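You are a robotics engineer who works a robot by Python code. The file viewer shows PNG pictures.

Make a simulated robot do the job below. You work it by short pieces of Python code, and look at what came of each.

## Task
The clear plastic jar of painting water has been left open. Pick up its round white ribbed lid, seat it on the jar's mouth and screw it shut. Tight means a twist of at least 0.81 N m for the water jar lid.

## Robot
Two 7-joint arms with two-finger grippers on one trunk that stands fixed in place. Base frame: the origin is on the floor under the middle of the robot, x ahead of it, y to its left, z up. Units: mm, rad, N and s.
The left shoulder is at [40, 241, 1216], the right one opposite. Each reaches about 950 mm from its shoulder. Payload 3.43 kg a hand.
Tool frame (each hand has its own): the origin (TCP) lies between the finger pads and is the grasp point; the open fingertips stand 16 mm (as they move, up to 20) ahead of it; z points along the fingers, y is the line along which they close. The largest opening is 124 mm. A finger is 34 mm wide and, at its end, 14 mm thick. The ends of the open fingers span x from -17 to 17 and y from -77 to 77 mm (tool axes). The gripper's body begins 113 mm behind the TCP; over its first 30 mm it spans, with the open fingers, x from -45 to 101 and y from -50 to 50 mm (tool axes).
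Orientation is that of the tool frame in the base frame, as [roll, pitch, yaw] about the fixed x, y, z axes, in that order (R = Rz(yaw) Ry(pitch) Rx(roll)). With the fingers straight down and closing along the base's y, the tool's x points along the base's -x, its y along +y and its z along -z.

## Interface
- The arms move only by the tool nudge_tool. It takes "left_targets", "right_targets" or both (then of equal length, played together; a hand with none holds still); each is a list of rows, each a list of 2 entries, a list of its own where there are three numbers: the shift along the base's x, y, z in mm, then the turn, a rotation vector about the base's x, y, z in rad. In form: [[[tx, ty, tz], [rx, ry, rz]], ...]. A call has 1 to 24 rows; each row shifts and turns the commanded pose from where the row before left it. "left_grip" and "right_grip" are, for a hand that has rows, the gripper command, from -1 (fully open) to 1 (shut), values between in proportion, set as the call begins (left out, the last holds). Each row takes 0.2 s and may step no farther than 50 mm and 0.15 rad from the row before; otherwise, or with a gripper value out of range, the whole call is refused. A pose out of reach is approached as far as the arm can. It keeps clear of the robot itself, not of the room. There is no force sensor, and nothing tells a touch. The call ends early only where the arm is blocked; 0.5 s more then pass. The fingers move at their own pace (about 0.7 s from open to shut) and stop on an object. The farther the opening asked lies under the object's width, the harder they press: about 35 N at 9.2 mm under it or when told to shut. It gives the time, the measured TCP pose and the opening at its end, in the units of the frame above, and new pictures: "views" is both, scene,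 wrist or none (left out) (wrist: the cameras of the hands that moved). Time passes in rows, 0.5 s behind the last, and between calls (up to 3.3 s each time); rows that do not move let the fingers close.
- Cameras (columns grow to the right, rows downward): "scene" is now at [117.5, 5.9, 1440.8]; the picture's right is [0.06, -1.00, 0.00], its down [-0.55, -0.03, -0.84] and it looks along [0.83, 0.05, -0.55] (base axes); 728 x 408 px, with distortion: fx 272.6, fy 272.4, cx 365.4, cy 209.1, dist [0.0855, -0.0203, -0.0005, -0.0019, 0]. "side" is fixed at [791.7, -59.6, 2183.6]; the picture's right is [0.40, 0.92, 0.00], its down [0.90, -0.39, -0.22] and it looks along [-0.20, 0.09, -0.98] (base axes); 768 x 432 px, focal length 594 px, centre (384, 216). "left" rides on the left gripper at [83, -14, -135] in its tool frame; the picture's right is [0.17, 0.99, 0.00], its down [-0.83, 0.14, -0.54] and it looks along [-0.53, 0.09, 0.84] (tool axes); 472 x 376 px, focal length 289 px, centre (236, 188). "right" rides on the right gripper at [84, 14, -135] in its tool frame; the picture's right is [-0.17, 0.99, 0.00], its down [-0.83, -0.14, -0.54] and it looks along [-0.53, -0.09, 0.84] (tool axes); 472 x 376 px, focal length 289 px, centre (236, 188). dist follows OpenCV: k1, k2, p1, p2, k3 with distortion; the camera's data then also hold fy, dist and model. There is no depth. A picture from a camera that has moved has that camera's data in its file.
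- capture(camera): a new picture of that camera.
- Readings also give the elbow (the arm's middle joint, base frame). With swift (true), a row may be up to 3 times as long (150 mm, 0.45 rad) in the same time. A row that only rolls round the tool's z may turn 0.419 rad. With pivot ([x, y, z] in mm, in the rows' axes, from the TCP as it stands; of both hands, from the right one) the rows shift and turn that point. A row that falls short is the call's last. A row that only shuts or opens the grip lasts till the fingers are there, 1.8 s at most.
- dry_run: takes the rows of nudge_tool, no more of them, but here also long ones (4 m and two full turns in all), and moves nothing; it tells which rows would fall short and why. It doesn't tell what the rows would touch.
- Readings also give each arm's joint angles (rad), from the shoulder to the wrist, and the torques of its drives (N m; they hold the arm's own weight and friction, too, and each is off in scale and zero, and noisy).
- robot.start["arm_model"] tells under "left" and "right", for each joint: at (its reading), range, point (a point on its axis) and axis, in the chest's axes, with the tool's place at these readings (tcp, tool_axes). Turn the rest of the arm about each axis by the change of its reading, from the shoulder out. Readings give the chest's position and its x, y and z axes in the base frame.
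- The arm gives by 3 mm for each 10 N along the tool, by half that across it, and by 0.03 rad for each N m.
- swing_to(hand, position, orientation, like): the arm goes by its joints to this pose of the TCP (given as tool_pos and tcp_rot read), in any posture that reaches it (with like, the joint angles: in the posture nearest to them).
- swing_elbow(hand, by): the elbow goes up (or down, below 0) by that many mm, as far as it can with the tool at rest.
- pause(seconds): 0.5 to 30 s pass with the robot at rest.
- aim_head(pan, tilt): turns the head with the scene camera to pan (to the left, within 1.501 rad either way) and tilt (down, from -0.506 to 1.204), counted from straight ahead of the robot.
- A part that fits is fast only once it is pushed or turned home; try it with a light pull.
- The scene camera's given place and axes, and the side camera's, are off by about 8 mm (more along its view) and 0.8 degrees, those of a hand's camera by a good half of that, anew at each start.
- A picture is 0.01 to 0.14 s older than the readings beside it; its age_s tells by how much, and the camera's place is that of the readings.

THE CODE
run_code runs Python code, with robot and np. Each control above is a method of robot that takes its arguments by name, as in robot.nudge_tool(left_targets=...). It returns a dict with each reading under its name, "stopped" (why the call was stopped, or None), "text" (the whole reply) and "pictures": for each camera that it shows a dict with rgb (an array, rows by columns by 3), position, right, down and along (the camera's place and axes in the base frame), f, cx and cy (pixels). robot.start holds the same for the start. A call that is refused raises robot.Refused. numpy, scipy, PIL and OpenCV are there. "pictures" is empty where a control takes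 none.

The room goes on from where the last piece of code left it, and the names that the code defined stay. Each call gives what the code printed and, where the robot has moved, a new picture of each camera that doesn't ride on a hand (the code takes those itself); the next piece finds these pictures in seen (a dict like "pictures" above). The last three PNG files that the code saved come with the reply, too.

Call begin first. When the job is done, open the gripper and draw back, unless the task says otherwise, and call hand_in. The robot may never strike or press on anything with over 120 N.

Request:
begin()

```text
The code runs in /workdir/runs/start0.
t: 0.0
left_tool_pos: [369.2, 191.2, 1242.9]
left_tcp_rot: [-3.14, 0.0, -3.072]
left_grip_width: 124.1
left_joint angles: [2.238, 0.819, -1.541, 2.002, -1.768, 2.306, -2.639]
left_joint torques: [12.13, -2.65, 5.47, -4.74, 0.03, -0.09, 0.36]
left_elbow: [255.8, 485.5, 1385.5]
right_tool_pos: [326.8, -94.4, 1180.7]
right_tcp_rot: [-3.14, -0.002, -3.077]
right_grip_width: 124.5
right_joint angles: [1.972, 0.588, -1.318, 2.162, -1.787, 2.187, -2.307]
right_joint torques: [16.44, -1.71, 6.31, -4.0, -0.09, 0.01, 0.18]
right_elbow: [333.3, -417.0, 1349.5]
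chest position: [0.2, 0.3, 1214.6]
chest axes: [[1.0, 0.0, 0.0], [0.0, 1.0, 0.0], [0.0, 0.0, 1.0]]
head pan, tilt: [0.061, 0.581]
at 0 s; pictures: scene, side
```

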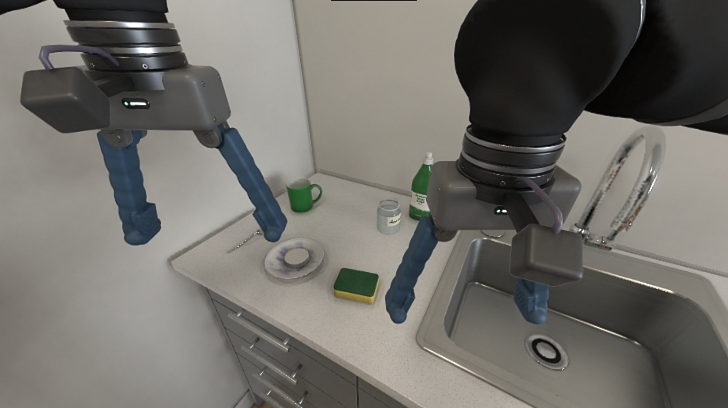

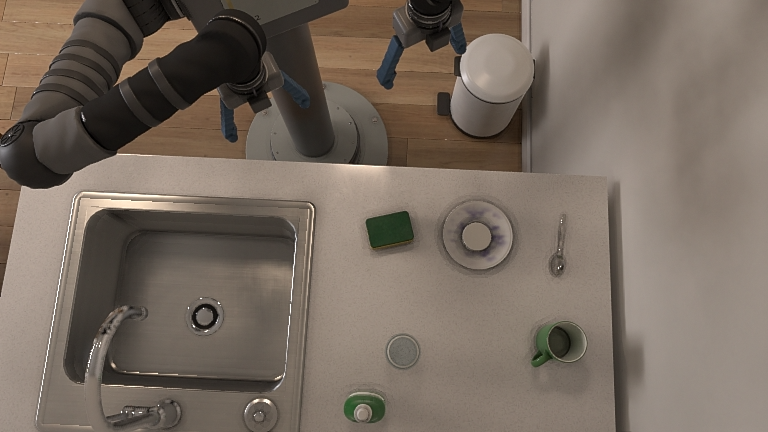

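```python
import json
s=robot.start
for k,v in s.items():
    if k=='pictures':
        for c,p in v.items():
            print(c,{kk:(vv if kk!='rgb' else vv.shape) for kk,vv in p.items()})
    elif k!='text': print(k,v)
from PIL import Image
def save(img,name,box=None,sc=1):
    im=Image.fromarray(img)
    if box: im=im.crop(box)
    if sc!=1: im=im.resize((int(im.width*sc),int(im.height*sc)),Image.LANCZOS)
    im.save(name)
save(s['pictures']['scene']['rgb'],'a.png',(220,140,460,320),4)
save(s['pictures']['side']['rgb'],'b.png',(330,170,620,432),4)
```

```text
stopped None
t 0.0
left_tool_pos [369.2, 191.2, 1242.9]
left_tcp_rot [-3.14, 0.0, -3.072]
left_grip_width 124.1
left_joint angles [2.238, 0.819, -1.541, 2.002, -1.768, 2.306, -2.639]
left_joint torques [12.13, -2.65, 5.47, -4.74, 0.03, -0.09, 0.36]
left_elbow [255.8, 485.5, 1385.5]
right_tool_pos [326.8, -94.4, 1180.7]
right_tcp_rot [-3.14, -0.002, -3.077]
right_grip_width 124.5
right_joint angles [1.972, 0.588, -1.318, 2.162, -1.787, 2.187, -2.307]
right_joint torques [16.44, -1.71, 6.31, -4.0, -0.09, 0.01, 0.18]
right_elbow [333.3, -417.0, 1349.5]
chest position [0.2, 0.3, 1214.6]
chest axes [[1.0, 0.0, 0.0], [0.0, 1.0, 0.0], [0.0, 0.0, 1.0]]
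head pan, tilt [0.061, 0.581]
scene {'position': array([ 117.5,    5.9, 1440.8]), 'right': array([ 0.0606, -0.9982,  0.    ]), 'down': array([-0.5487, -0.0333, -0.8354]), 'along': array([ 0.8338,  0.0506, -0.5497]), 'f': 272.6, 'cx': 365.4, 'cy': 209.1, 'fy': 272.4, 'dist': array([ 0.0855, -0.0203, -0.0005, -0.0019,  0.    ]), 'model': 'radial', 'age_s': 0.064, 'rgb': (408, 728, 3)}
right {'position': array([ 242.2,  -85.7, 1316.5]), 'right': array([9.910e-02, 9.951e-01, 4.000e-04]), 'down': array([ 0.839 , -0.0838,  0.5375]), 'along': array([ 0.5349, -0.053 , -0.8432]), 'f': 288.6, 'cx': 236.0, 'cy': 188.0, 'age_s': 0.093, 'rgb': (376, 472, 3)}
left {'position': array([ 287.6,  170.6, 1379.8]), 'right': array([-0.2318,  0.9727, -0.0017]), 'down': array([0.8192, 0.1961, 0.5388]), 'along': array([ 0.5244,  0.1235, -0.8424]), 'f': 288.6, 'cx': 236.0, 'cy': 188.0, 'age_s': 0.077, 'rgb': (376, 472, 3)}
side {'position': array([ 791.7,  -59.6, 2183.6]), 'right': array([0.3979, 0.9174, 0.    ]), 'down': array([ 0.8955, -0.3884, -0.2172]), 'along': array([-0.1993,  0.0864, -0.9761]), 'f': 593.5, 'cx': 384.0, 'cy': 216.0, 'age_s': 0.087, 'rgb': (432, 768, 3)}
arm_model {'left': {'at': [2.23821, 0.81856, -1.542, 2.00224, -1.76802, 2.30523, -2.63946], 'range': [[-1.15192, 2.96706], [-0.40143, 2.56563], [-2.56563, 2.56563], [0.03491, 2.51327], [-2.86234, 2.86234], [-2.86234, 2.86234], [-3.00197, 3.00197]], 'point': [[40.0, 168.3, 0.0], [40.0, 241.2, 0.0], [99.0, 321.5, 46.5], [253.9, 487.4, 169.7], [306.2, 400.6, 215.0], [369.6, 191.1, 272.5], [369.6, 191.0, 217.5]], 'axis': [[0.0, -1.0, 0.0], [-0.619, 0.0, 0.7854], [-0.5366, -0.7302, -0.4229], [0.6353, -0.0197, -0.772], [-0.2801, 0.9257, -0.2541], [0.3633, 0.787, 0.4986], [0.0002, 0.0019, 1.0]], 'slides': [False, False, False, False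, False, False, False], 'tcp': [369.5, 190.7, 27.5], 'tool_axes': [[-0.9976, -0.0694, 0.0003], [-0.0694, 0.9976, -0.0019], [-0.0002, -0.0019, -1.0]]}, 'right': {'at': [1.9724, 0.58765, -1.31772, 2.16211, -1.78669, 2.18725, -2.30645], 'range': [[-1.15192, 2.96706], [-0.40143, 2.56563], [-2.56563, 2.56563], [0.03491, 2.51327], [-2.86234, 2.86234], [-2.86234, 2.86234], [-3.00197, 3.00197]], 'point': [[40.0, -168.4, 0.0], [40.0, -241.3, 0.0], [124.2, -302.2, 35.7], [333.0, -419.1, 132.9], [349.3, -315.3, 168.6], [327.1, -94.1, 210.3], [327.0, -94.0, 155.3]], 'axis': [[0.0, -1.0, 0.0], [0.3908, 0.0, -0.9205], [0.7661, -0.5544, 0.3253], [-0.5061, -0.2084, 0.8369], [-0.0981, 0.978, 0.1842], [-0.6799, 0.5372, -0.4991], [-0.001, 0.0008, -1.0]], 'slides': [False, False, False, False, False, False, False], 'tcp': [326.9, -93.9, -34.7], 'tool_axes': [[-0.9978, -0.067, 0.0009], [-0.067, 0.9978, 0.0008], [-0.001, 0.0008, -1.0]]}}
at 0 s; pictures: a.png, b.png
```

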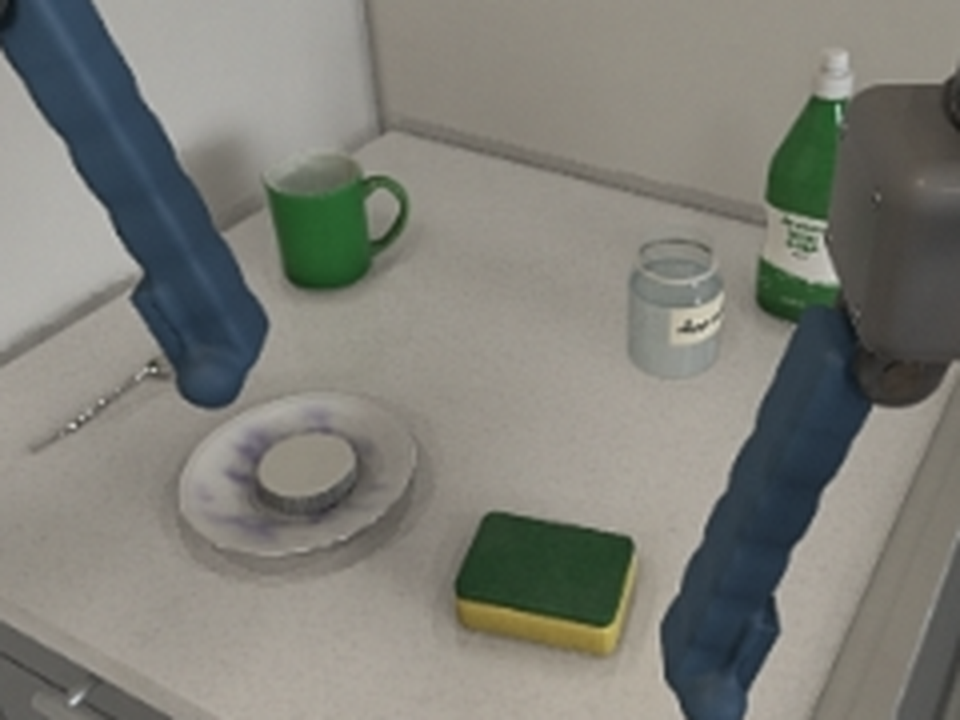

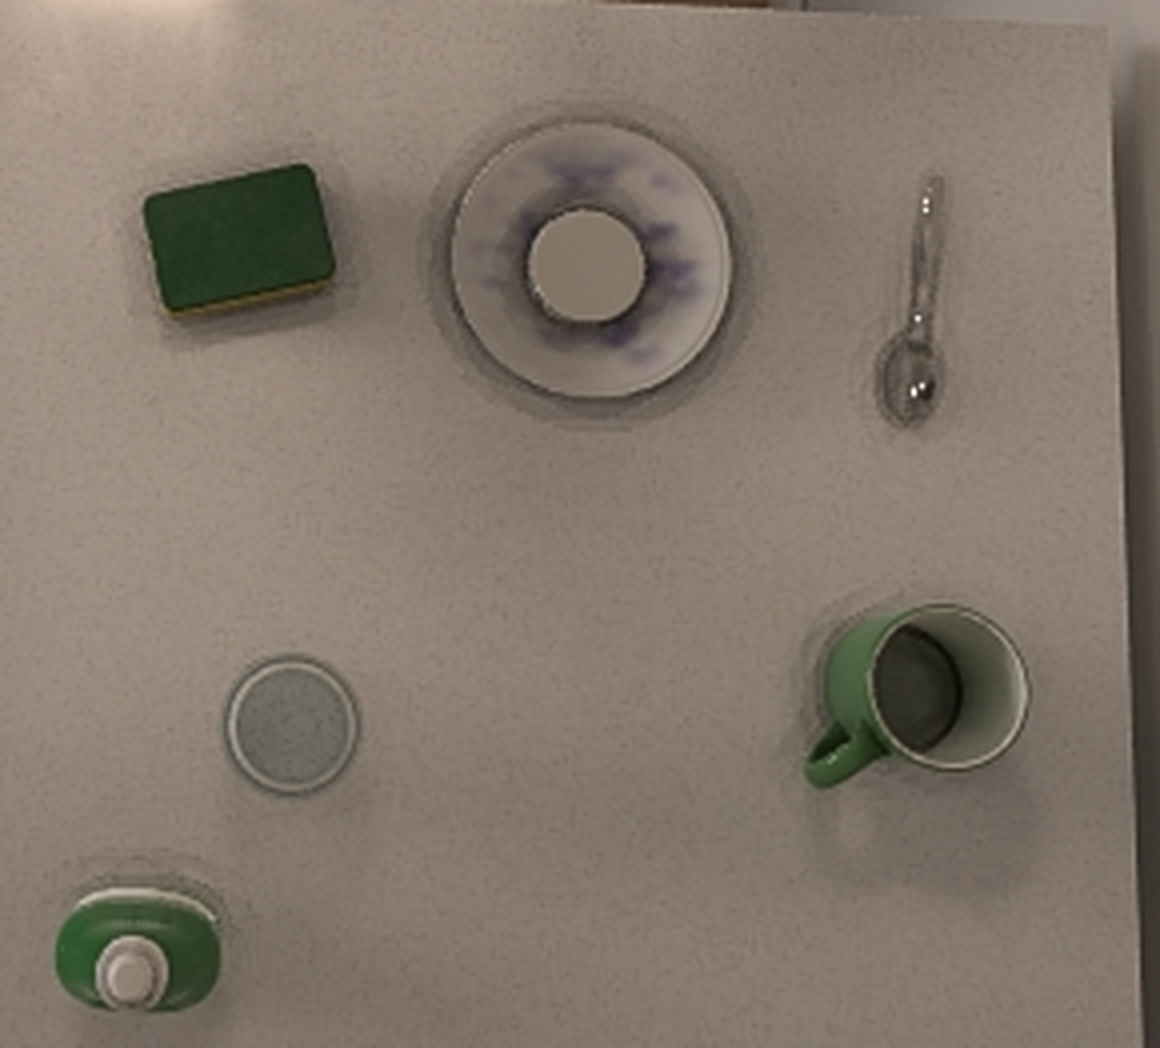

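```python
import cv2
from scipy.spatial.transform import Rotation as Rot
def ray(p,u,v):
    if 'dist' in p:
        K=np.array([[p['f'],0,p['cx']],[0,p.get('fy',p['f']),p['cy']],[0,0,1.]])
        x,y=cv2.undistortPoints(np.array([[[u,v]]],float),K,np.array(p['dist'],float))[0,0]
    else:
        x,y=(u-p['cx'])/p['f'],(v-p['cy'])/p['f']
    d=np.array(p['right'])*x+np.array(p['down'])*y+np.array(p['along'])
    return np.array(p['position'],float),d/np.linalg.norm(d)
def proj(p,X):
    X=np.atleast_2d(np.array(X,float))-np.array(p['position'])
    c=np.stack([X@p['right'],X@p['down'],X@p['along']],1)
    if 'dist' in p:
        K=np.array([[p['f'],0,p['cx']],[0,p.get('fy',p['f']),p['cy']],[0,0,1.]])
        return cv2.projectPoints(c,np.zeros(3),np.zeros(3),K,np.array(p['dist'],float))[0][:,0]
    return np.stack([p['cx']+p['f']*c[:,0]/c[:,2],p['cy']+p['f']*c[:,1]/c[:,2]],1)
def tri(*rays):
    A=np.zeros((3,3));b=np.zeros(3)
    for o,d in rays:
        M=np.eye(3)-np.outer(d,d);A+=M;b+=M@o
    X=np.linalg.solve(A,b)
    return X.round(1),[round(float(np.linalg.norm(np.cross(X-o,d))),1) for o,d in rays]
def onz(p,u,v,z):
    o,d=ray(p,u,v);return o+d*(z-o[2])/d[2]
P=s['pictures'];sc=P['scene'];sd=P['side']
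A=lambda u,v:ray(sc,220+u/4,140+v/4)
B=lambda u,v:ray(sd,330+u/4,170+v/4)
print('lid',tri(A(307,466),B(587,266)))
print('jar top',tri(A(677,260),B(292,726)))
print('bottle top',tri(A(835,55),B(130,975)))
print('mug top',tri(A(315,173),B(950,686)))
print('sponge',tri(A(548,565),B(240,236)))
print('spoon end',tri(A(33,449),B(934,177)))
print('counter corner',tri(ray(sc,169,262),ray(sd,607,177)))
save(P['left']['rgb'],'a.png',sc=2);save(P['right']['rgb'],'b.png',sc=2)
```

```text
lid (array([655.2, 220.7, 925.2]), [3.4, 3.4])
jar top (array([ 812.5,  -26.1, 1000.1]), [2.3, 2.3])
bottle top (array([ 876.4, -133.4, 1139. ]), [2.2, 2.2])
mug top (array([ 921.5,  275.8, 1005.5]), [3.4, 3.4])
sponge (array([568.2,  52.3, 936. ]), [1.0, 1.0])
spoon end (array([683.3, 422.8, 906.1]), [4.3, 4.3])
counter corner (array([643.4, 556.4, 902.4]), [7.7, 7.7])
at 0 s; pictures: a.png, b.png
```

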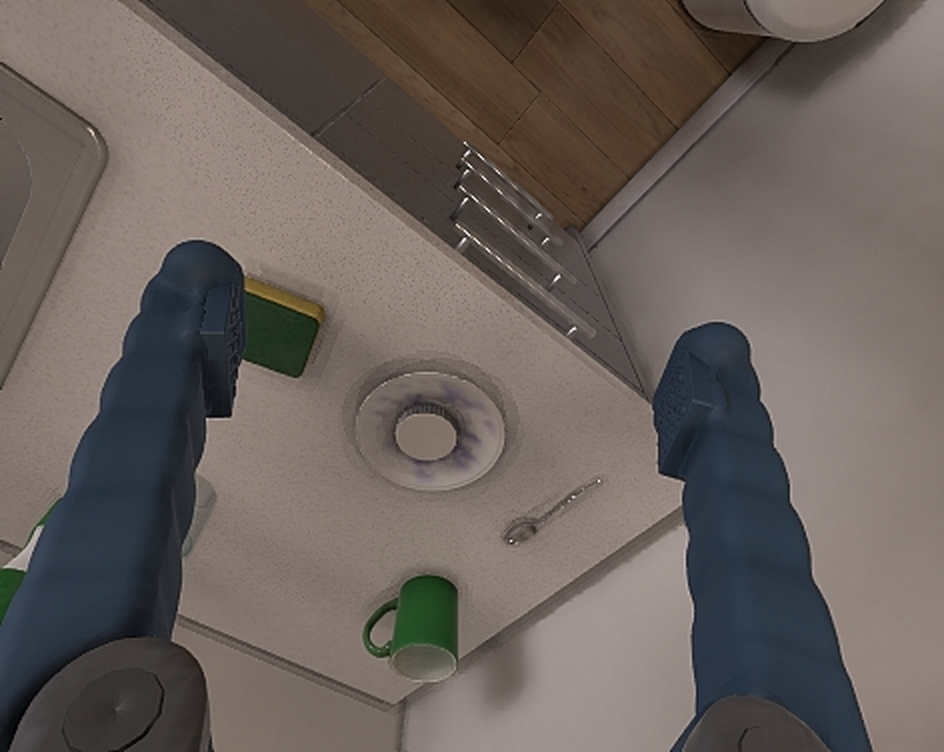

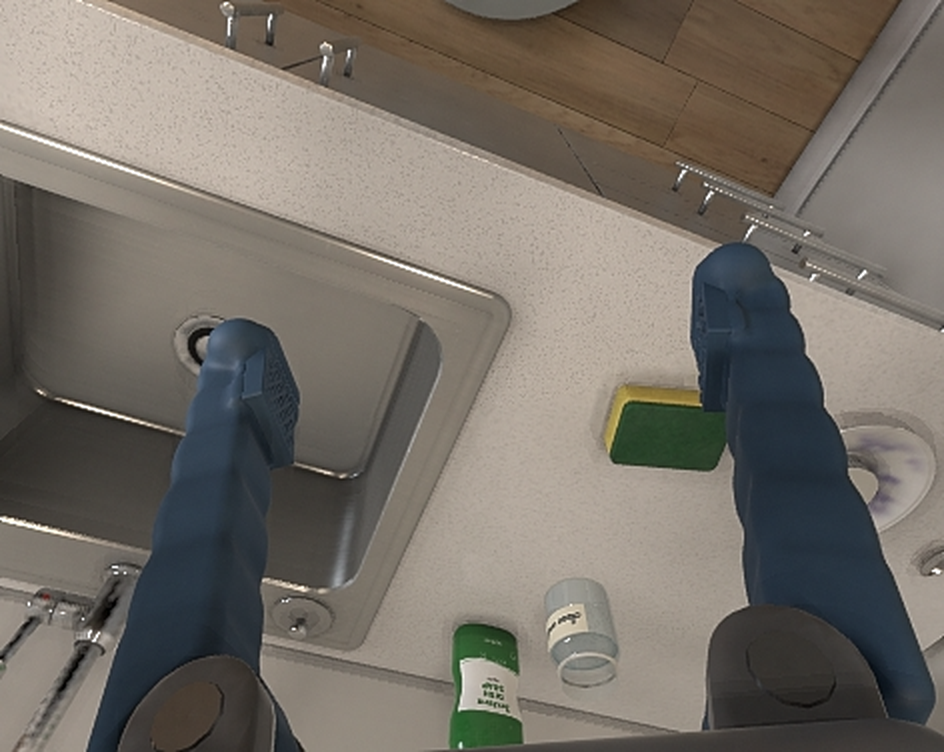

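```python
for n,(u,v) in dict(edgeL=(607,177),edgeR=(110,154),edgeM=(350,165),sinkFL=(315,203),sinkFR=(75,192),sinkBL=(305,431),sp1=(366,219),sp2=(408,211),sp3=(414,240),sp4=(371,250),wall=(615,431)).items():
    print(n,onz(sd,u,v,905).round())
print('spout',tri(ray(sd,142,313),ray(sc,655,135)), tri(ray(sd,112,322),ray(sc,650,133)))
AM=s['arm_model'];CH=np.array(s['chest position'])
def fk(h,q,allp=False):
    m=AM[h];R=np.eye(3);t=np.zeros(3);pts=[];axs=[]
    for i in range(7):
        p=np.array(m['point'][i]);a=np.array(m['axis'][i]);a=a/np.linalg.norm(a)
        pts.append(R@p+t+CH);axs.append(R@a)
        Ri=Rot.from_rotvec(a*(q[i]-m['at'][i])).as_matrix()
        t=R@(p-Ri@p)+t;R=R@Ri
    T=R@np.array(m['tcp'])+t+CH;RT=R@np.array(m['tool_axes']).T
    return (T,RT,np.array(pts),np.array(axs)) if allp else (T,RT)
from scipy.optimize import least_squares
def ik(h,pos,R,q0,w=0.02):
    lo,hi=np.array(AM[h]['range']).T
    q0=np.clip(q0,lo+.02,hi-.02)
    def f(q):
        T,RT=fk(h,q)
        return np.r_[(T-pos)/10,Rot.from_matrix(RT@R.T).as_rotvec()*30,w*(q-q0)]
    r=least_squares(f,q0,bounds=(lo+.01,hi-.01))
    T,RT,pts,_=fk(h,r.x,True)
    return r.x,np.linalg.norm(T-pos),pts
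def Rdown(yaw): # tool x direction in base has azimuth yaw
    x=np.array([np.cos(yaw),np.sin(yaw),0]);z=np.array([0,0,-1.]);return np.stack([x,np.cross(z,x),z],1)
def Rside(az,tilt):
    z=np.array([np.cos(az)*np.cos(tilt),np.sin(az)*np.cos(tilt),-np.sin(tilt)])
    x=np.array([np.cos(az)*np.sin(tilt),np.sin(az)*np.sin(tilt),np.cos(tilt)])
    return np.stack([x,np.cross(z,x),z],1)
np.set_printoptions(precision=3,suppress=True,linewidth=160)
qL=np.array(s['left_joint angles']);qR=np.array(s['right_joint angles'])
for p in ([655,221,920],[812,-26,1000],[650,-30,1000],[600,-60,1000],[520,-60,1000]):
    q,e,pts=ik('left',np.array(p,float),Rdown(np.pi),qL);print('L',p,q,round(e,1),pts[3])
for p,az in (([812,-26,950],0.2),([812,-26,950],0.4),([650,-30,950],0.4),([650,-30,950],0.8),([600,-60,950],0.8),([520,-60,950],1.0)):
    for q0 in (np.array([1,0.5,-0.5,1.5,0,0,0]),qR+np.array([0,0,0,0,0,-1,3.14])):
        q,e,pts=ik('right',np.array(p,float),Rside(az,0.3),q0);print('R',p,az,q,round(e,1),pts[3].round(),pts[5].round())
```

```text
edgeL [647. 547. 905.]
edgeR [ 153. -457.  905.]
edgeM [392.  30. 905.]
sinkFL [443. -75. 905.]
sinkFR [ 207. -556.  905.]
sinkBL [ 879. -273.  905.]
sp1 [521.  14. 905.]
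sp2 [541. 107. 905.]
sp3 [606.  92. 905.]
sp4 [589.  -3. 905.]
wall [1131.  307.  905.]
spout (array([ 586.1, -391.5, 1283.9]), [22.5, 22.5]) (array([ 595.1, -417. , 1288.2]), [1.6, 1.6])
L [655, 221, 920] [ 1.624  0.508 -1.825  1.173 -1.934  1.65  -2.992] 0.0 [ 374.886  393.337 1224.411]
L [812, -26, 1000] [ 1.696 -0.176 -2.052  0.411 -1.571  1.532 -2.992] 68.7 [ 395.06   150.189 1244.644]
L [650, -30, 1000] [ 1.687 -0.043 -1.734  0.801 -1.96   1.856 -2.9  ] 0.0 [ 403.005  195.03  1251.728]
L [600, -60, 1000] [ 1.695 -0.    -1.701  1.049 -1.98   1.842 -2.687] 0.0 [ 404.189  210.601 1256.109]
L [520, -60, 1000] [ 1.693  0.118 -1.651  1.438 -2.024  1.844 -2.412] 0.0 [ 405.196  253.641 1256.98 ]
R [812, -26, 950] 0.2 [ 1.22   0.318 -1.554  1.273  0.183 -0.889 -1.383] 0.0 [ 376. -326. 1092.] [ 583.  -73. 1022.]
R [812, -26, 950] 0.2 [ 1.786 -0.039 -2.556  1.162 -2.852  0.717  2.029] 21.2 [ 403. -209. 1267.] [ 606.  -41. 1062.]
R [812, -26, 950] 0.4 [ 1.373  0.377 -1.806  1.263  0.051 -0.578 -1.245] 0.0 [ 384. -347. 1138.] [ 596. -117. 1022.]
R [812, -26, 950] 0.4 [ 0.734  0.109 -0.511  1.214 -2.852  0.631 -0.172] 8.1 [ 305. -266.  961.] [ 608. -135. 1018.]
R [650, -30, 950] 0.4 [ 1.112  0.63  -1.564  1.914  0.132 -1.058 -1.37 ] 0.0 [ 322. -431. 1075.] [ 434. -121. 1022.]
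R [650, -30, 950] 0.4 [ 0.15  -0.264 -0.014  1.833 -2.852  0.918 -0.965] 21.5 [ 124. -145.  870.] [ 441. -155.  973.]
R [650, -30, 950] 0.8 [ 1.398  0.723 -1.885  1.784 -0.353 -0.37  -1.153] 0.0 [ 329. -461. 1154.] [ 487. -198. 1022.]
R [650, -30, 950] 0.8 [ 0.934  0.723 -1.26   1.784 -2.752  0.38   0.54 ] 0.0 [ 283. -461. 1047.] [ 487. -198. 1023.]
R [600, -60, 950] 0.8 [ 0.469  0.666 -0.704  1.964 -2.516  0.65  -0.129] 0.0 [ 197. -451.  957.] [ 437. -228. 1022.]
R [600, -60, 950] 0.8 [ 0.829  0.854 -1.202  1.964 -2.85   0.41   0.596] 0.0 [ 241. -498. 1045.] [ 437. -228. 1023.]
R [520, -60, 950] 1.0 [ 0.497  0.89  -0.855  2.102 -2.169  0.474 -0.271] 0.0 [ 177. -511. 1006.] [ 394. -257. 1022.]
R [520, -60, 950] 1.0 [ 0.892  1.008 -1.352  2.102 -2.575  0.217  0.425] 0.0 [ 217. -534. 1081.] [ 394. -257. 1022.]
at 0 s; pictures: none, as the robot has not moved
```

```python
last=dict(s)
def eul(r): return Rot.from_euler('xyz',r).as_matrix()
def pose(h,r=None):
    r=r or last
    return np.array(r[h+'_tool_pos'],float),eul(r[h+'_tcp_rot'])
cmd={h:pose(h) for h in ('left','right')}
log=[]
def show(r,hs=('left','right')):
    print('t',r['t'],'stopped',r['stopped'])
    for h in hs:
        p,R=pose(h,r);cp,cR=cmd[h]
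        print(' ',h,p,r[h+'_tcp_rot'],'w',r[h+'_grip_width'],'err',(p-cp).round(1),Rot.from_matrix(R@cR.T).as_rotvec().round(4))
        print('    q',r[h+'_joint angles'],'tq',r[h+'_joint torques'],'elb',r[h+'_elbow'])
def rows_to(h,pos=None,R=None,step=30,astep=0.12,n=None):
    cp,cR=cmd[h]
    d=(np.array(pos,float)-cp) if pos is not None else np.zeros(3)
    rv=Rot.from_matrix(R@cR.T).as_rotvec() if R is not None else np.zeros(3)
    if n is None: n=max(1,int(np.ceil(max(np.linalg.norm(d)/step,np.linalg.norm(rv)/astep))))
    return [[(d/n).tolist(),(rv/n).tolist()] for _ in range(n)]
def play(L=None,R=None,lg=None,rg=None,views=None,quiet=False):
    global last
    n=len(L or R)
    for i in range(0,n,24):
        kw={}
        if L: kw['left_targets']=L[i:i+24]
        if R: kw['right_targets']=R[i:i+24]
        if lg is not None: kw['left_grip']=lg
        if rg is not None: kw['right_grip']=rg
        if views and i+24>=n: kw['views']=views
        r=robot.nudge_tool(**kw);last=r;log.append(r)
        for h,rows in (('left',L),('right',R)):
            if rows:
                p,RR=cmd[h]
                for t,rv in rows[i:i+24]:
                    p=p+np.array(t);RR=Rot.from_rotvec(rv).as_matrix()@RR
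                cmd[h]=(p,RR)
        if r['stopped']:
            print('STOPPED',r['text']);break
    if not quiet or r['stopped']: show(r,[h for h,x in (('left',L),('right',R)) if x])
    return r
def go(h,pos=None,R=None,g=None,step=30,astep=0.12,views='wrist',quiet=False,n=None):
    rows=rows_to(h,pos,R,step,astep,n)
    return play(L=rows,lg=g,views=views,quiet=quiet) if h=='left' else play(R=rows,rg=g,views=views,quiet=quiet)
def cap(c):
    r=robot.capture(camera=c);return r['pictures'][c]
print(robot.dry_run(left_targets=rows_to('left',[620,215,1060],Rdown(np.pi)))['text'])
r=go('left',[620,215,1060],Rdown(np.pi))
pl1=cap('left');save(pl1['rgb'],'a.png',sc=2)
```

```text
every row is in reach
t 2.9 stopped None
  left [ 619.8  215.7 1058.2] [-3.137, -0.001, 3.139] w 124.1 err [-0.2  0.7 -1.8] [-0.005  0.001 -0.003]
    q [1.873, 0.572, -1.826, 1.335, -1.899, 1.874, -3.014] tq [21.55, 0.57, 6.98, -2.13, 0.02, -0.16, 0.37] elb [352.3, 411.4, 1303.9]
at 3 s; pictures: scene, side, a.png
```

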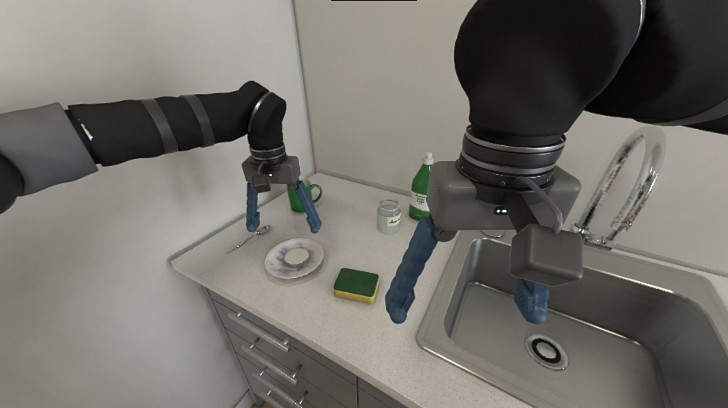

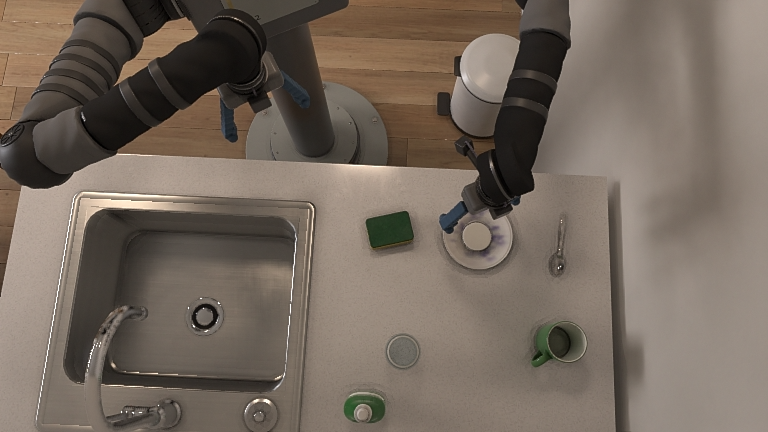

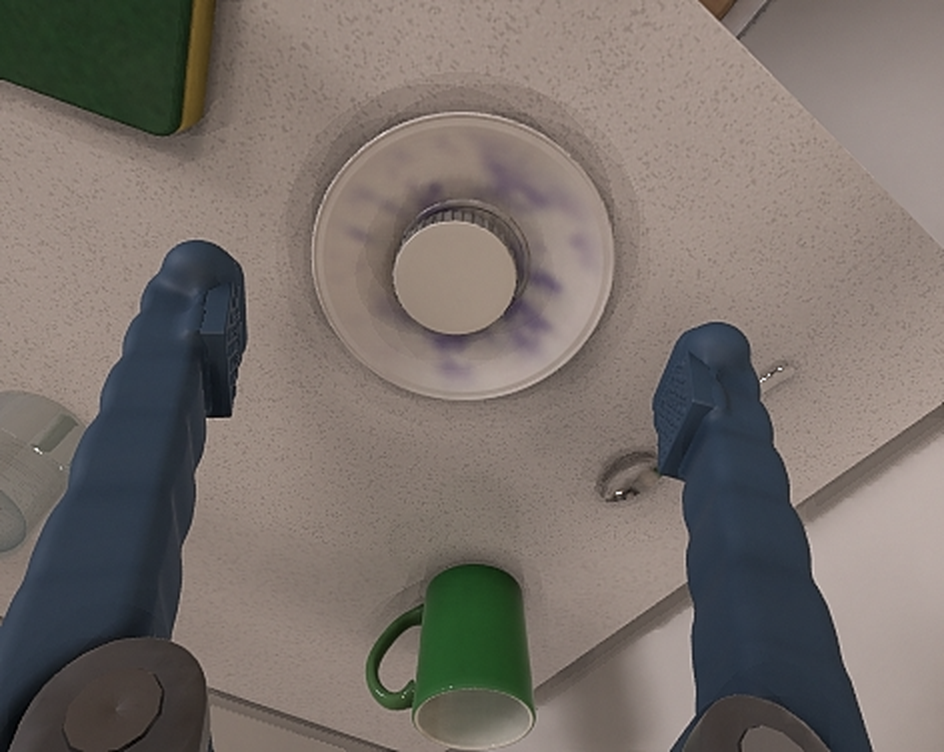

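```python
def snap(h):
    rr=robot.capture(camera=h);p=rr['pictures'][h]
    p=dict(p);p['tool']=pose(h,rr if h+'_tool_pos' in rr else last);return p
shotsL=[snap('left')]
print({k:v for k,v in shotsL[0].items() if k!='rgb'})
go('left',[650,218,1000],Rdown(np.pi+0.2),views=None)
shotsL.append(snap('left'))
for k in range(1,5):
    go('left',None,Rdown(np.pi+0.2+k*1.2),astep=0.3,views=None)
    shotsL.append(snap('left'))
def mosaic(ims,name,cols=3,sc=1):
    h,w=ims[0].shape[:2];n=len(ims);rows=(n+cols-1)//cols
    M=np.zeros((rows*h,cols*w,3),np.uint8)
    for i,im in enumerate(ims): M[i//cols*h:(i//cols+1)*h,i%cols*w:(i%cols+1)*w]=im
    save(M,name,sc=sc)
mosaic([p['rgb'] for p in shotsL],'a.png')
```

```text
{'position': array([ 537.2,  201.2, 1194.8]), 'right': array([-0.166,  0.986, -0.003]), 'down': array([0.831, 0.142, 0.538]), 'along': array([ 0.531,  0.087, -0.843]), 'f': 288.6, 'cx': 236.0, 'cy': 188.0, 'age_s': 0.09, 'tool': (array([ 619.8,  215.7, 1058.2]), array([[-1.   ,  0.003, -0.001],
       [ 0.003,  1.   , -0.005],
       [ 0.001, -0.005, -1.   ]]))}
t 4.0 stopped None
  left [ 649.2  217.6 1000.7] [-3.14, -0.006, -2.942] w 124.1 err [-0.8 -0.4  0.7] [-0.003  0.006 -0.   ]
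    q [1.752, 0.518, -1.822, 1.201, -1.916, 1.789, -2.847] tq [21.61, 1.21, 7.39, -1.54, -0.03, -0.16, 0.35] elb [368.3, 398.3, 1269.7]
t 5.5 stopped None
  left [650.7 217.7 999.6] [3.14, -0.001, -1.743] w 124.1 err [ 0.7 -0.3 -0.4] [-0.001  0.002 -0.001]
    q [1.712, 0.527, -1.742, 1.203, -2.002, 1.845, -1.665] tq [21.96, 0.83, 7.25, -1.08, -0.02, -0.1, 0.37] elb [369.8, 399.8, 1258.0]
t 6.9 stopped None
  left [650.7 217.6 999.8] [3.137, -0.002, -0.541] w 124.1 err [ 0.7 -0.4 -0.2] [-0.005  0.001  0.001]
    q [1.639, 0.536, -1.607, 1.206, -2.14, 1.936, -0.499] tq [22.04, 1.07, 7.22, -0.35, -0.06, -0.11, 0.38] elb [371.6, 402.8, 1237.3]
t 8.3 stopped None
  left [650.6 217.3 999.7] [3.139, -0.001, 0.658] w 124.1 err [ 0.6 -0.7 -0.3] [-0.001 -0.002 -0.   ]
    q [1.553, 0.534, -1.45, 1.211, -2.313, 2.051, 0.642] tq [22.0, 1.33, 6.91, 0.21, -0.11, -0.07, 0.39] elb [370.2, 401.2, 1213.3]
t 9.7 stopped None
  left [651.  217.6 999.9] [3.137, 0.002, 1.856] w 124.1 err [ 1.  -0.4 -0.1] [-0.001 -0.005 -0.002]
    q [1.473, 0.518, -1.299, 1.21, -2.492, 2.169, 1.765] tq [22.04, 2.56, 7.06, 1.84, -0.12, -0.06, 0.39] elb [370.9, 395.8, 1191.5]
at 10 s; pictures: scene, side, a.png
```

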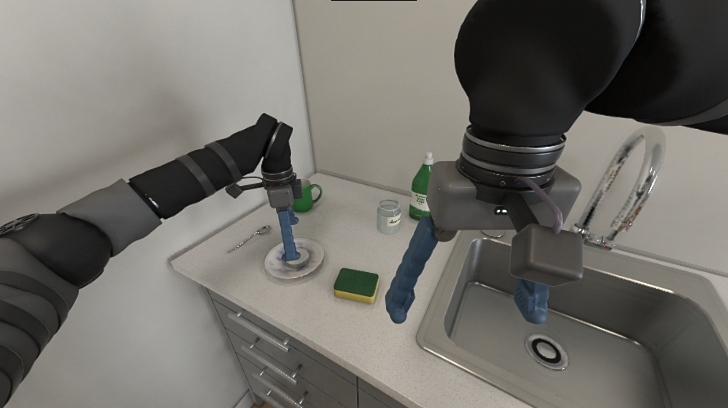

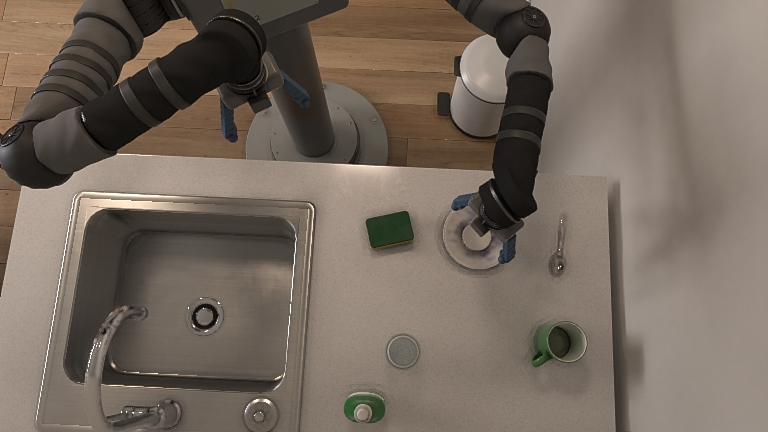

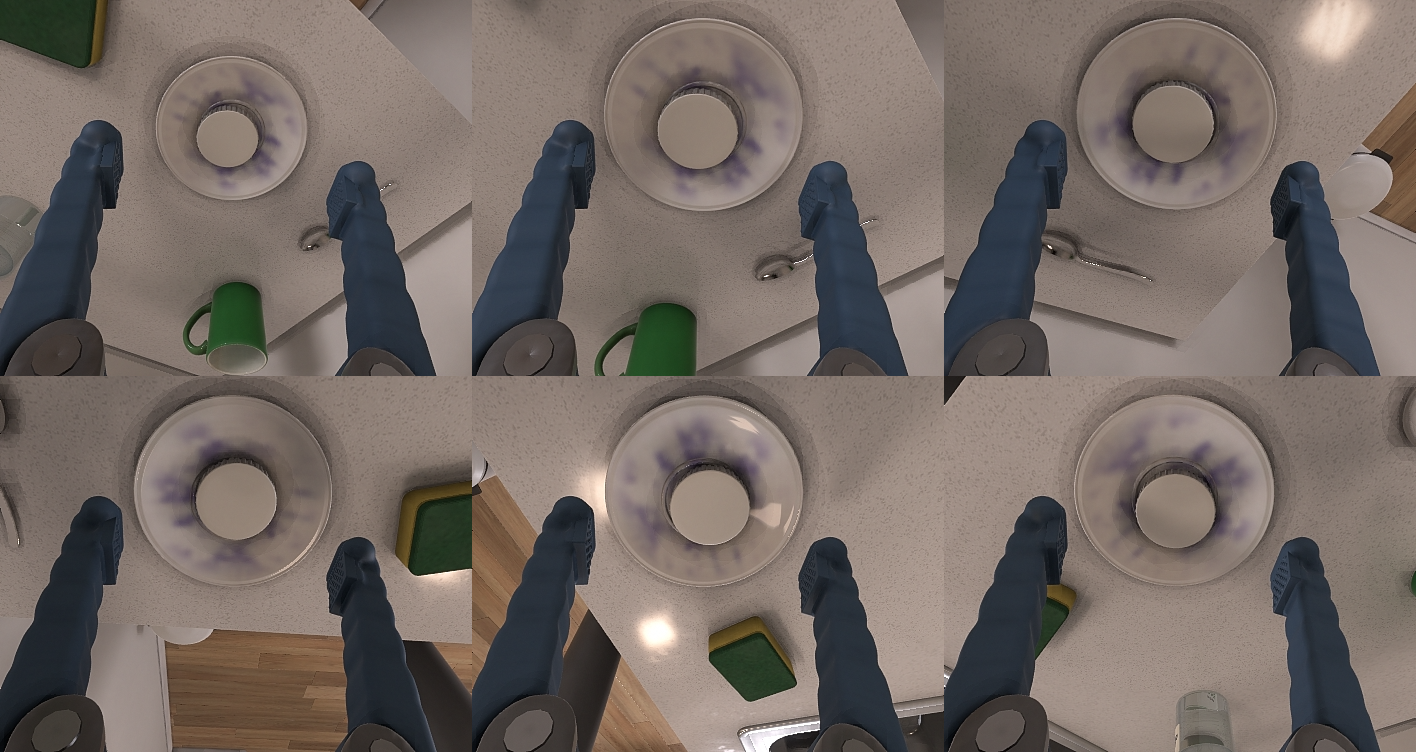

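```python
from scipy.ndimage import map_coordinates, gaussian_filter
def gray(p): return p['rgb'].astype(float).mean(2)
def radial_edges(p,c,r0,r1,n=72,sign=-1,angs=None):
    g=gaussian_filter(gray(p),0.6);out=[]
    for a in (np.linspace(0,2*np.pi,n,endpoint=False) if angs is None else angs):
        rr=np.arange(r0,r1,0.1);xs=c[0]+rr*np.cos(a);ys=c[1]+rr*np.sin(a)
        v=map_coordinates(g,[ys,xs],order=3);d=sign*np.gradient(v);i=d.argmax();out.append((xs[i],ys[i],d[i]*10))
    return np.array(out)
cs=[(227,138.5,29),(226,130.5,39),(230,123,39),(236,125,39),(238,131,39),(232,134,39)]
lidE=[];ims=[]
for p,(u,v,rad) in zip(shotsL,cs):
    e=radial_edges(p,(u,v),rad-4,rad+3.5);lidE.append(e)
    im=cv2.resize(p['rgb'][int(v)-55:int(v)+55,int(u)-55:int(u)+55],None,fx=4,fy=4,interpolation=cv2.INTER_CUBIC)
    for x,y,_ in e: cv2.circle(im,(int((x-int(u)+55+.5)*4),int((y-int(v)+55+.5)*4)),1,(255,0,0),-1)
    ims.append(im)
mosaic(ims,'a.png')
# rectified counter patches for matching
def rect(p,z,x0,y0,W,H,res):
    xs=x0+np.arange(W)*res;ys=y0+np.arange(H)*res
    X,Y=np.meshgrid(xs,ys);uv=proj(p,np.stack([X.ravel(),Y.ravel(),np.full(X.size,z)],1)).astype(np.float32)
    return cv2.remap(p['rgb'],uv[:,0].reshape(H,W),uv[:,1].reshape(H,W),cv2.INTER_CUBIC)
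mosaic([rect(p,905,450,20,450,450,0.9) for p in shotsL],'b.png')
```

```text
at 10 s; pictures: a.png, b.png
```

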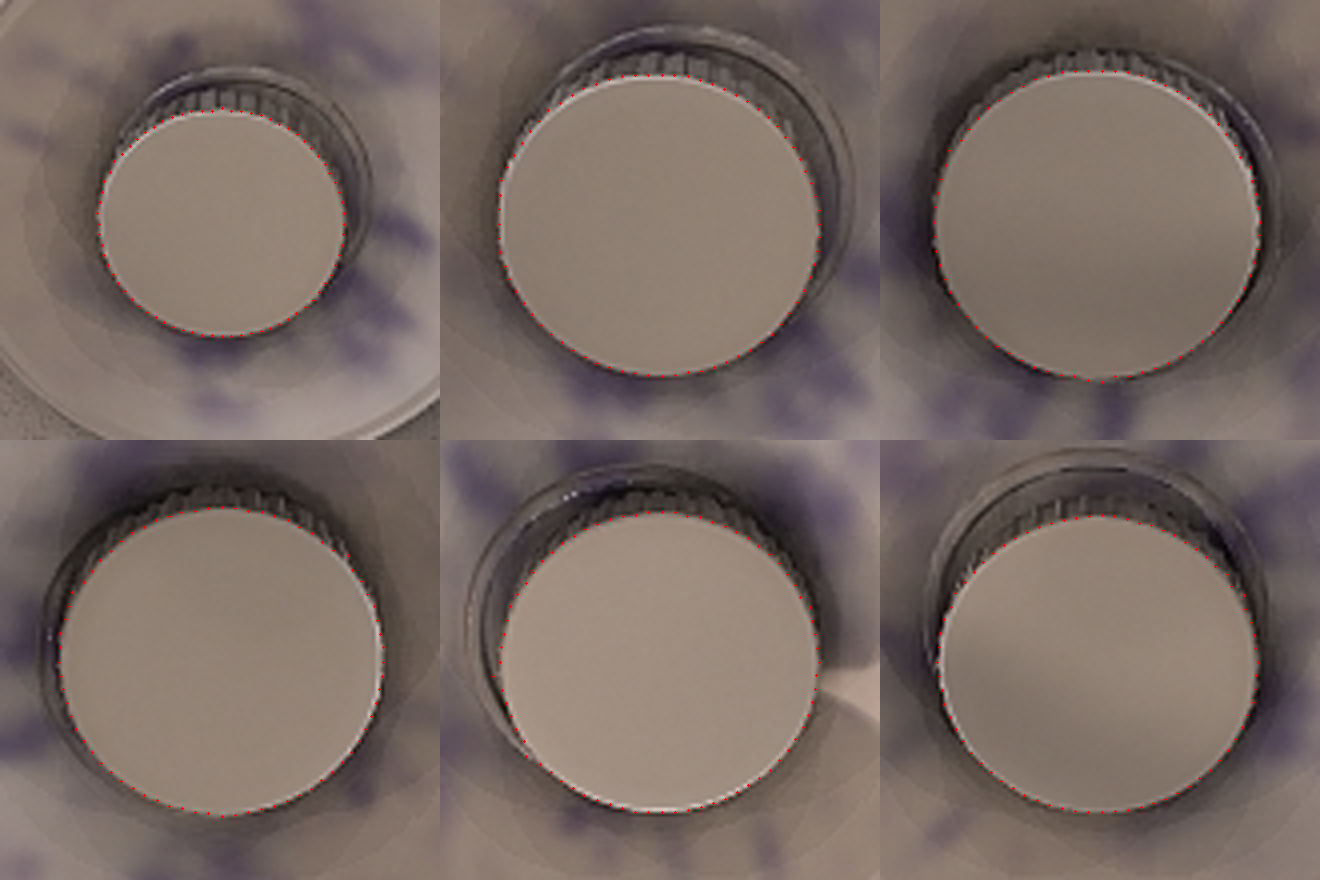

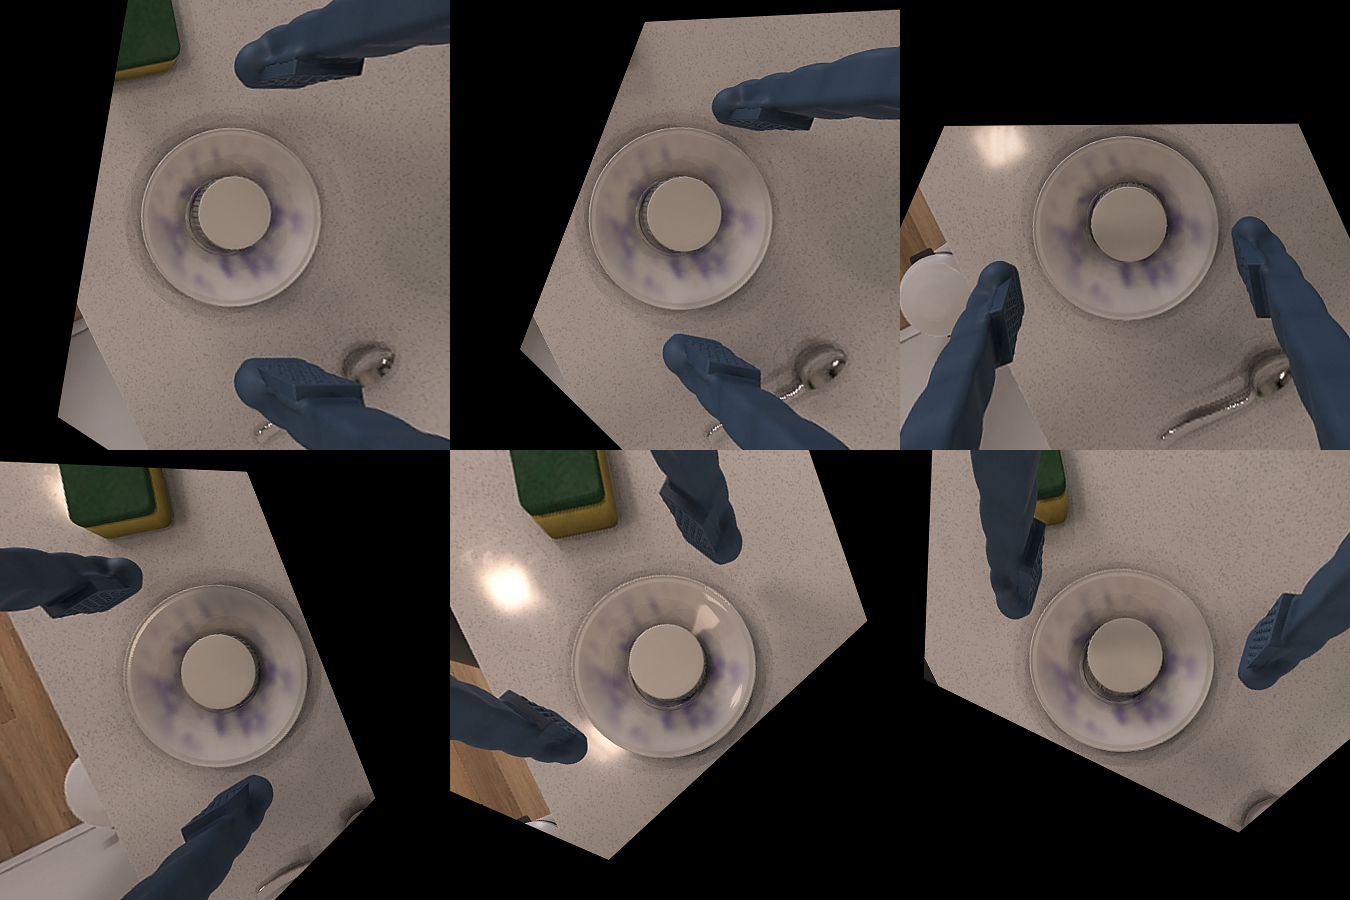

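```python
def hp(im):
    g=im.astype(np.float32).mean(2);return cv2.GaussianBlur(g,(0,0),0.7)-cv2.GaussianBlur(g,(0,0),4)
def cmask(im):
    f=im.astype(float);m=(f[...,0]>90)&(f[...,0]>f[...,2])&(f[...,0]-f[...,2]<40)&(f[...,0]>f[...,1])&(f[...,0]<225)
    return m
def matches(shots,z,x0,y0,W,H,res,valid,corr=lambda p:p,S=16,PW=18,thr=0.55):
    cp=[corr(p) for p in shots]
    ims=[rect(p,z,x0,y0,W,H,res) for p in cp];hs=[hp(i) for i in ims]
    X,Y=np.meshgrid(x0+np.arange(W)*res,y0+np.arange(H)*res)
    ms=[cv2.erode((cmask(i)&valid(X,Y)).astype(np.uint8),np.ones((2*PW+5,2*PW+5))) for i in ims]
    out=[]
    for i in range(len(shots)):
        for j in range(i+1,len(shots)):
            for y in range(PW+S,H-PW-S,24):
                for x in range(PW+S,W-PW-S,24):
                    if not(ms[i][y,x] and ms[j][y,x]): continue
                    c=cv2.matchTemplate(hs[j][y-PW-S:y+PW+S+1,x-PW-S:x+PW+S+1],hs[i][y-PW:y+PW+1,x-PW:x+PW+1],cv2.TM_CCOEFF_NORMED)
                    b,a=np.unravel_index(c.argmax(),c.shape)
                    if c[b,a]<thr or min(a,b)<1 or max(a,b)>2*S-1: continue
                    da=.5*(c[b,a-1]-c[b,a+1])/(c[b,a-1]-2*c[b,a]+c[b,a+1]);db=.5*(c[b-1,a]-c[b+1,a])/(c[b-1,a]-2*c[b,a]+c[b+1,a])
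                    ui=proj(cp[i],[x0+x*res,y0+y*res,z])[0];uj=proj(cp[j],[x0+(x+a-S+da)*res,y0+(y+b-S+db)*res,z])[0]
                    out.append((i,j,*ui,*uj))
    return np.array(out)
def oncounter(X,Y): return (Y-30)*0.4414-(X-392)*0.897<-15
validL=lambda X,Y:(np.hypot(X-650,Y-217)>95)&oncounter(X,Y)&(Y<370)
M=matches(shotsL,905,400,-100,650,600,0.9,validL)
print(len(M),{(i,j):int(((M[:,0]==i)&(M[:,1]==j)).sum()) for i in range(6) for j in range(i+1,6)})
def corrcam(p,c,dp=None):
    Rc=np.stack([p['right'],p['down'],p['along']],1);q=dict(p)
    pos=p['position']+Rc@c[:3];Rn=Rc@Rot.from_rotvec(c[3:6]).as_matrix()
    if dp is not None:
        T=p['tool'][0];D=Rot.from_rotvec(dp[3:]).as_matrix();pos=T+dp[:3]+D@(pos-T);Rn=D@Rn
    q.update(position=pos,right=Rn[:,0],down=Rn[:,1],along=Rn[:,2]);return q
def rays(p,uv):
    uv=np.atleast_2d(uv)
    if 'dist' in p:
        K=np.array([[p['f'],0,p['cx']],[0,p.get('fy',p['f']),p['cy']],[0,0,1.]])
        xy=cv2.undistortPoints(uv[:,None,:2].astype(float).copy(),K,np.array(p['dist'],float))[:,0]
    else: xy=(uv[:,:2]-[p['cx'],p['cy']])/p['f']
    return np.outer(xy[:,0],p['right'])+np.outer(xy[:,1],p['down'])+p['along']
def toplane(p,uv,z,c=None,n=None):
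    d=rays(p,uv);o=p['position']
    if n is None: return o+d*((z-o[2])/d[:,2])[:,None]
    return o+d*(((c-o)@n)/(d@n))[:,None]
def res(x):
    c=x[:6];zc=x[6];lc=x[7:10];lr=x[10];n=np.array([x[11],x[12],1]);dp=x[13:].reshape(-1,6)
    cp=[corrcam(p,c,d) for p,d in zip(shotsL,dp)];out=[]
    Xa=np.zeros((len(M),3));Xb=Xa.copy()
    for k,p in enumerate(cp):
        m=M[:,0]==k;Xa[m]=toplane(p,M[m,2:4],zc)
        m=M[:,1]==k;Xb[m]=toplane(p,M[m,4:6],zc)
        out.append((np.linalg.norm(toplane(p,lidE[k],0,lc,n)-lc,axis=1)-lr)/0.4)
    out.append(((Xa-Xb)[:,:2]/0.4).ravel())
    out+= [c[:3]/3,c[3:]/0.008,(dp[:,:3]/0.3).ravel(),(dp[:,3:]/0.0015).ravel()]
    return np.concatenate(out)
x0=np.r_[np.zeros(6),905,651,217,928,31,0,0,np.zeros(36)]
sol=least_squares(res,x0,loss='soft_l1',x_scale=np.r_[[1]*3,[.003]*3,[1]*5,.01,.01,([1]*3+[.003]*3)*6])
x=sol.x;print('cam',x[:3],x[3:6]*1000,'counter',x[6],'lid',x[7:13]);print((x[13:].reshape(-1,6)*[1,1,1,1e3,1e3,1e3]).round(2));print(np.median(abs(sol.fun)))
cov=np.linalg.inv(sol.jac.T@sol.jac);print(np.sqrt(np.diag(cov))[:13])
calL=x[:6].copy()
```

```text
166 {(0, 1): 46, (0, 2): 6, (0, 3): 2, (0, 4): 10, (0, 5): 28, (1, 2): 5, (1, 3): 5, (1, 4): 3, (1, 5): 23, (2, 3): 2, (2, 4): 4, (2, 5): 1, (3, 4): 4, (3, 5): 6, (4, 5): 21}
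cam [3.768 0.938 0.585] [-6.872 -2.335 -0.558] counter 911.266606995713 lid [651.826 213.682 931.646  29.906  -0.001   0.   ]
[[-0.04 -0.11 -0.16  0.29  0.72 -0.97]
 [ 0.02  0.06  0.73  0.37 -0.57  2.94]
 [-0.05  0.06 -1.24 -0.48 -1.03  0.05]
 [ 0.17  0.03  0.44  0.18 -0.2  -0.45]
 [-0.11 -0.18 -0.09  0.08  1.55  0.33]
 [ 0.02  0.12  0.    0.58 -1.77 -0.57]]
0.18315666879498593
[0.63  1.759 2.643 0.001 0.004 0.006 3.501 0.155 0.154 3.442 0.197 0.003 0.004]
at 10 s; pictures: none, as the robot has not moved
```

```python
R0=Rdown(np.pi+0.2+4.8)
for pos,rv in (([640,230,1010],[-0.4,0,0]),([645,200,1010],[0.35,0,0]),([640,214,1010],[0,-0.45,0])):
    Rt=Rot.from_rotvec(rv).as_matrix()@R0
    d=robot.dry_run(left_targets=rows_to('left',pos,Rt))['text'];print(d)
    if 'every row' in d:
        go('left',pos,Rt,views=None);shotsL.append(snap('left'))
mosaic([p['rgb'] for p in shotsL[6:]],'a.png')
```

```text
every row is in reach
t 11.0 stopped None
  left [ 639.6  229.7 1009.5] [-3.025, 0.38, 1.881] w 124.1 err [-0.4 -0.3 -0.5] [ 0.003 -0.002  0.001]
    q [1.309, 0.658, -1.019, 1.236, -2.239, 2.046, 1.709] tq [21.0, 4.36, 6.86, 2.71, 0.39, -0.16, 0.26] elb [341.7, 445.0, 1151.9]
every row is in reach
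t 13.0 stopped None
  left [ 644.9  199.5 1010.4] [3.038, -0.334, 1.878] w 124.1 err [-0.1 -0.5  0.4] [-0.001 -0.001  0.002]
    q [1.677, 0.344, -1.693, 1.162, -2.487, 2.236, 1.848] tq [23.24, 1.7, 6.26, -1.08, -0.18, -0.03, 0.29] elb [395.2, 337.2, 1248.7]
every row is in reach
t 14.6 stopped None
  left [ 640.4  213.9 1010.9] [2.707, 0.126, 1.833] w 124.1 err [ 0.4 -0.1  0.9] [-0.002 -0.001  0.002]
    q [1.415, 0.754, -1.316, 1.759, -2.585, 1.787, 2.274] tq [18.57, 3.05, 8.43, 1.32, -0.32, -0.6, 0.35] elb [326.4, 470.5, 1180.7]
at 15 s; pictures: scene, side, a.png
```

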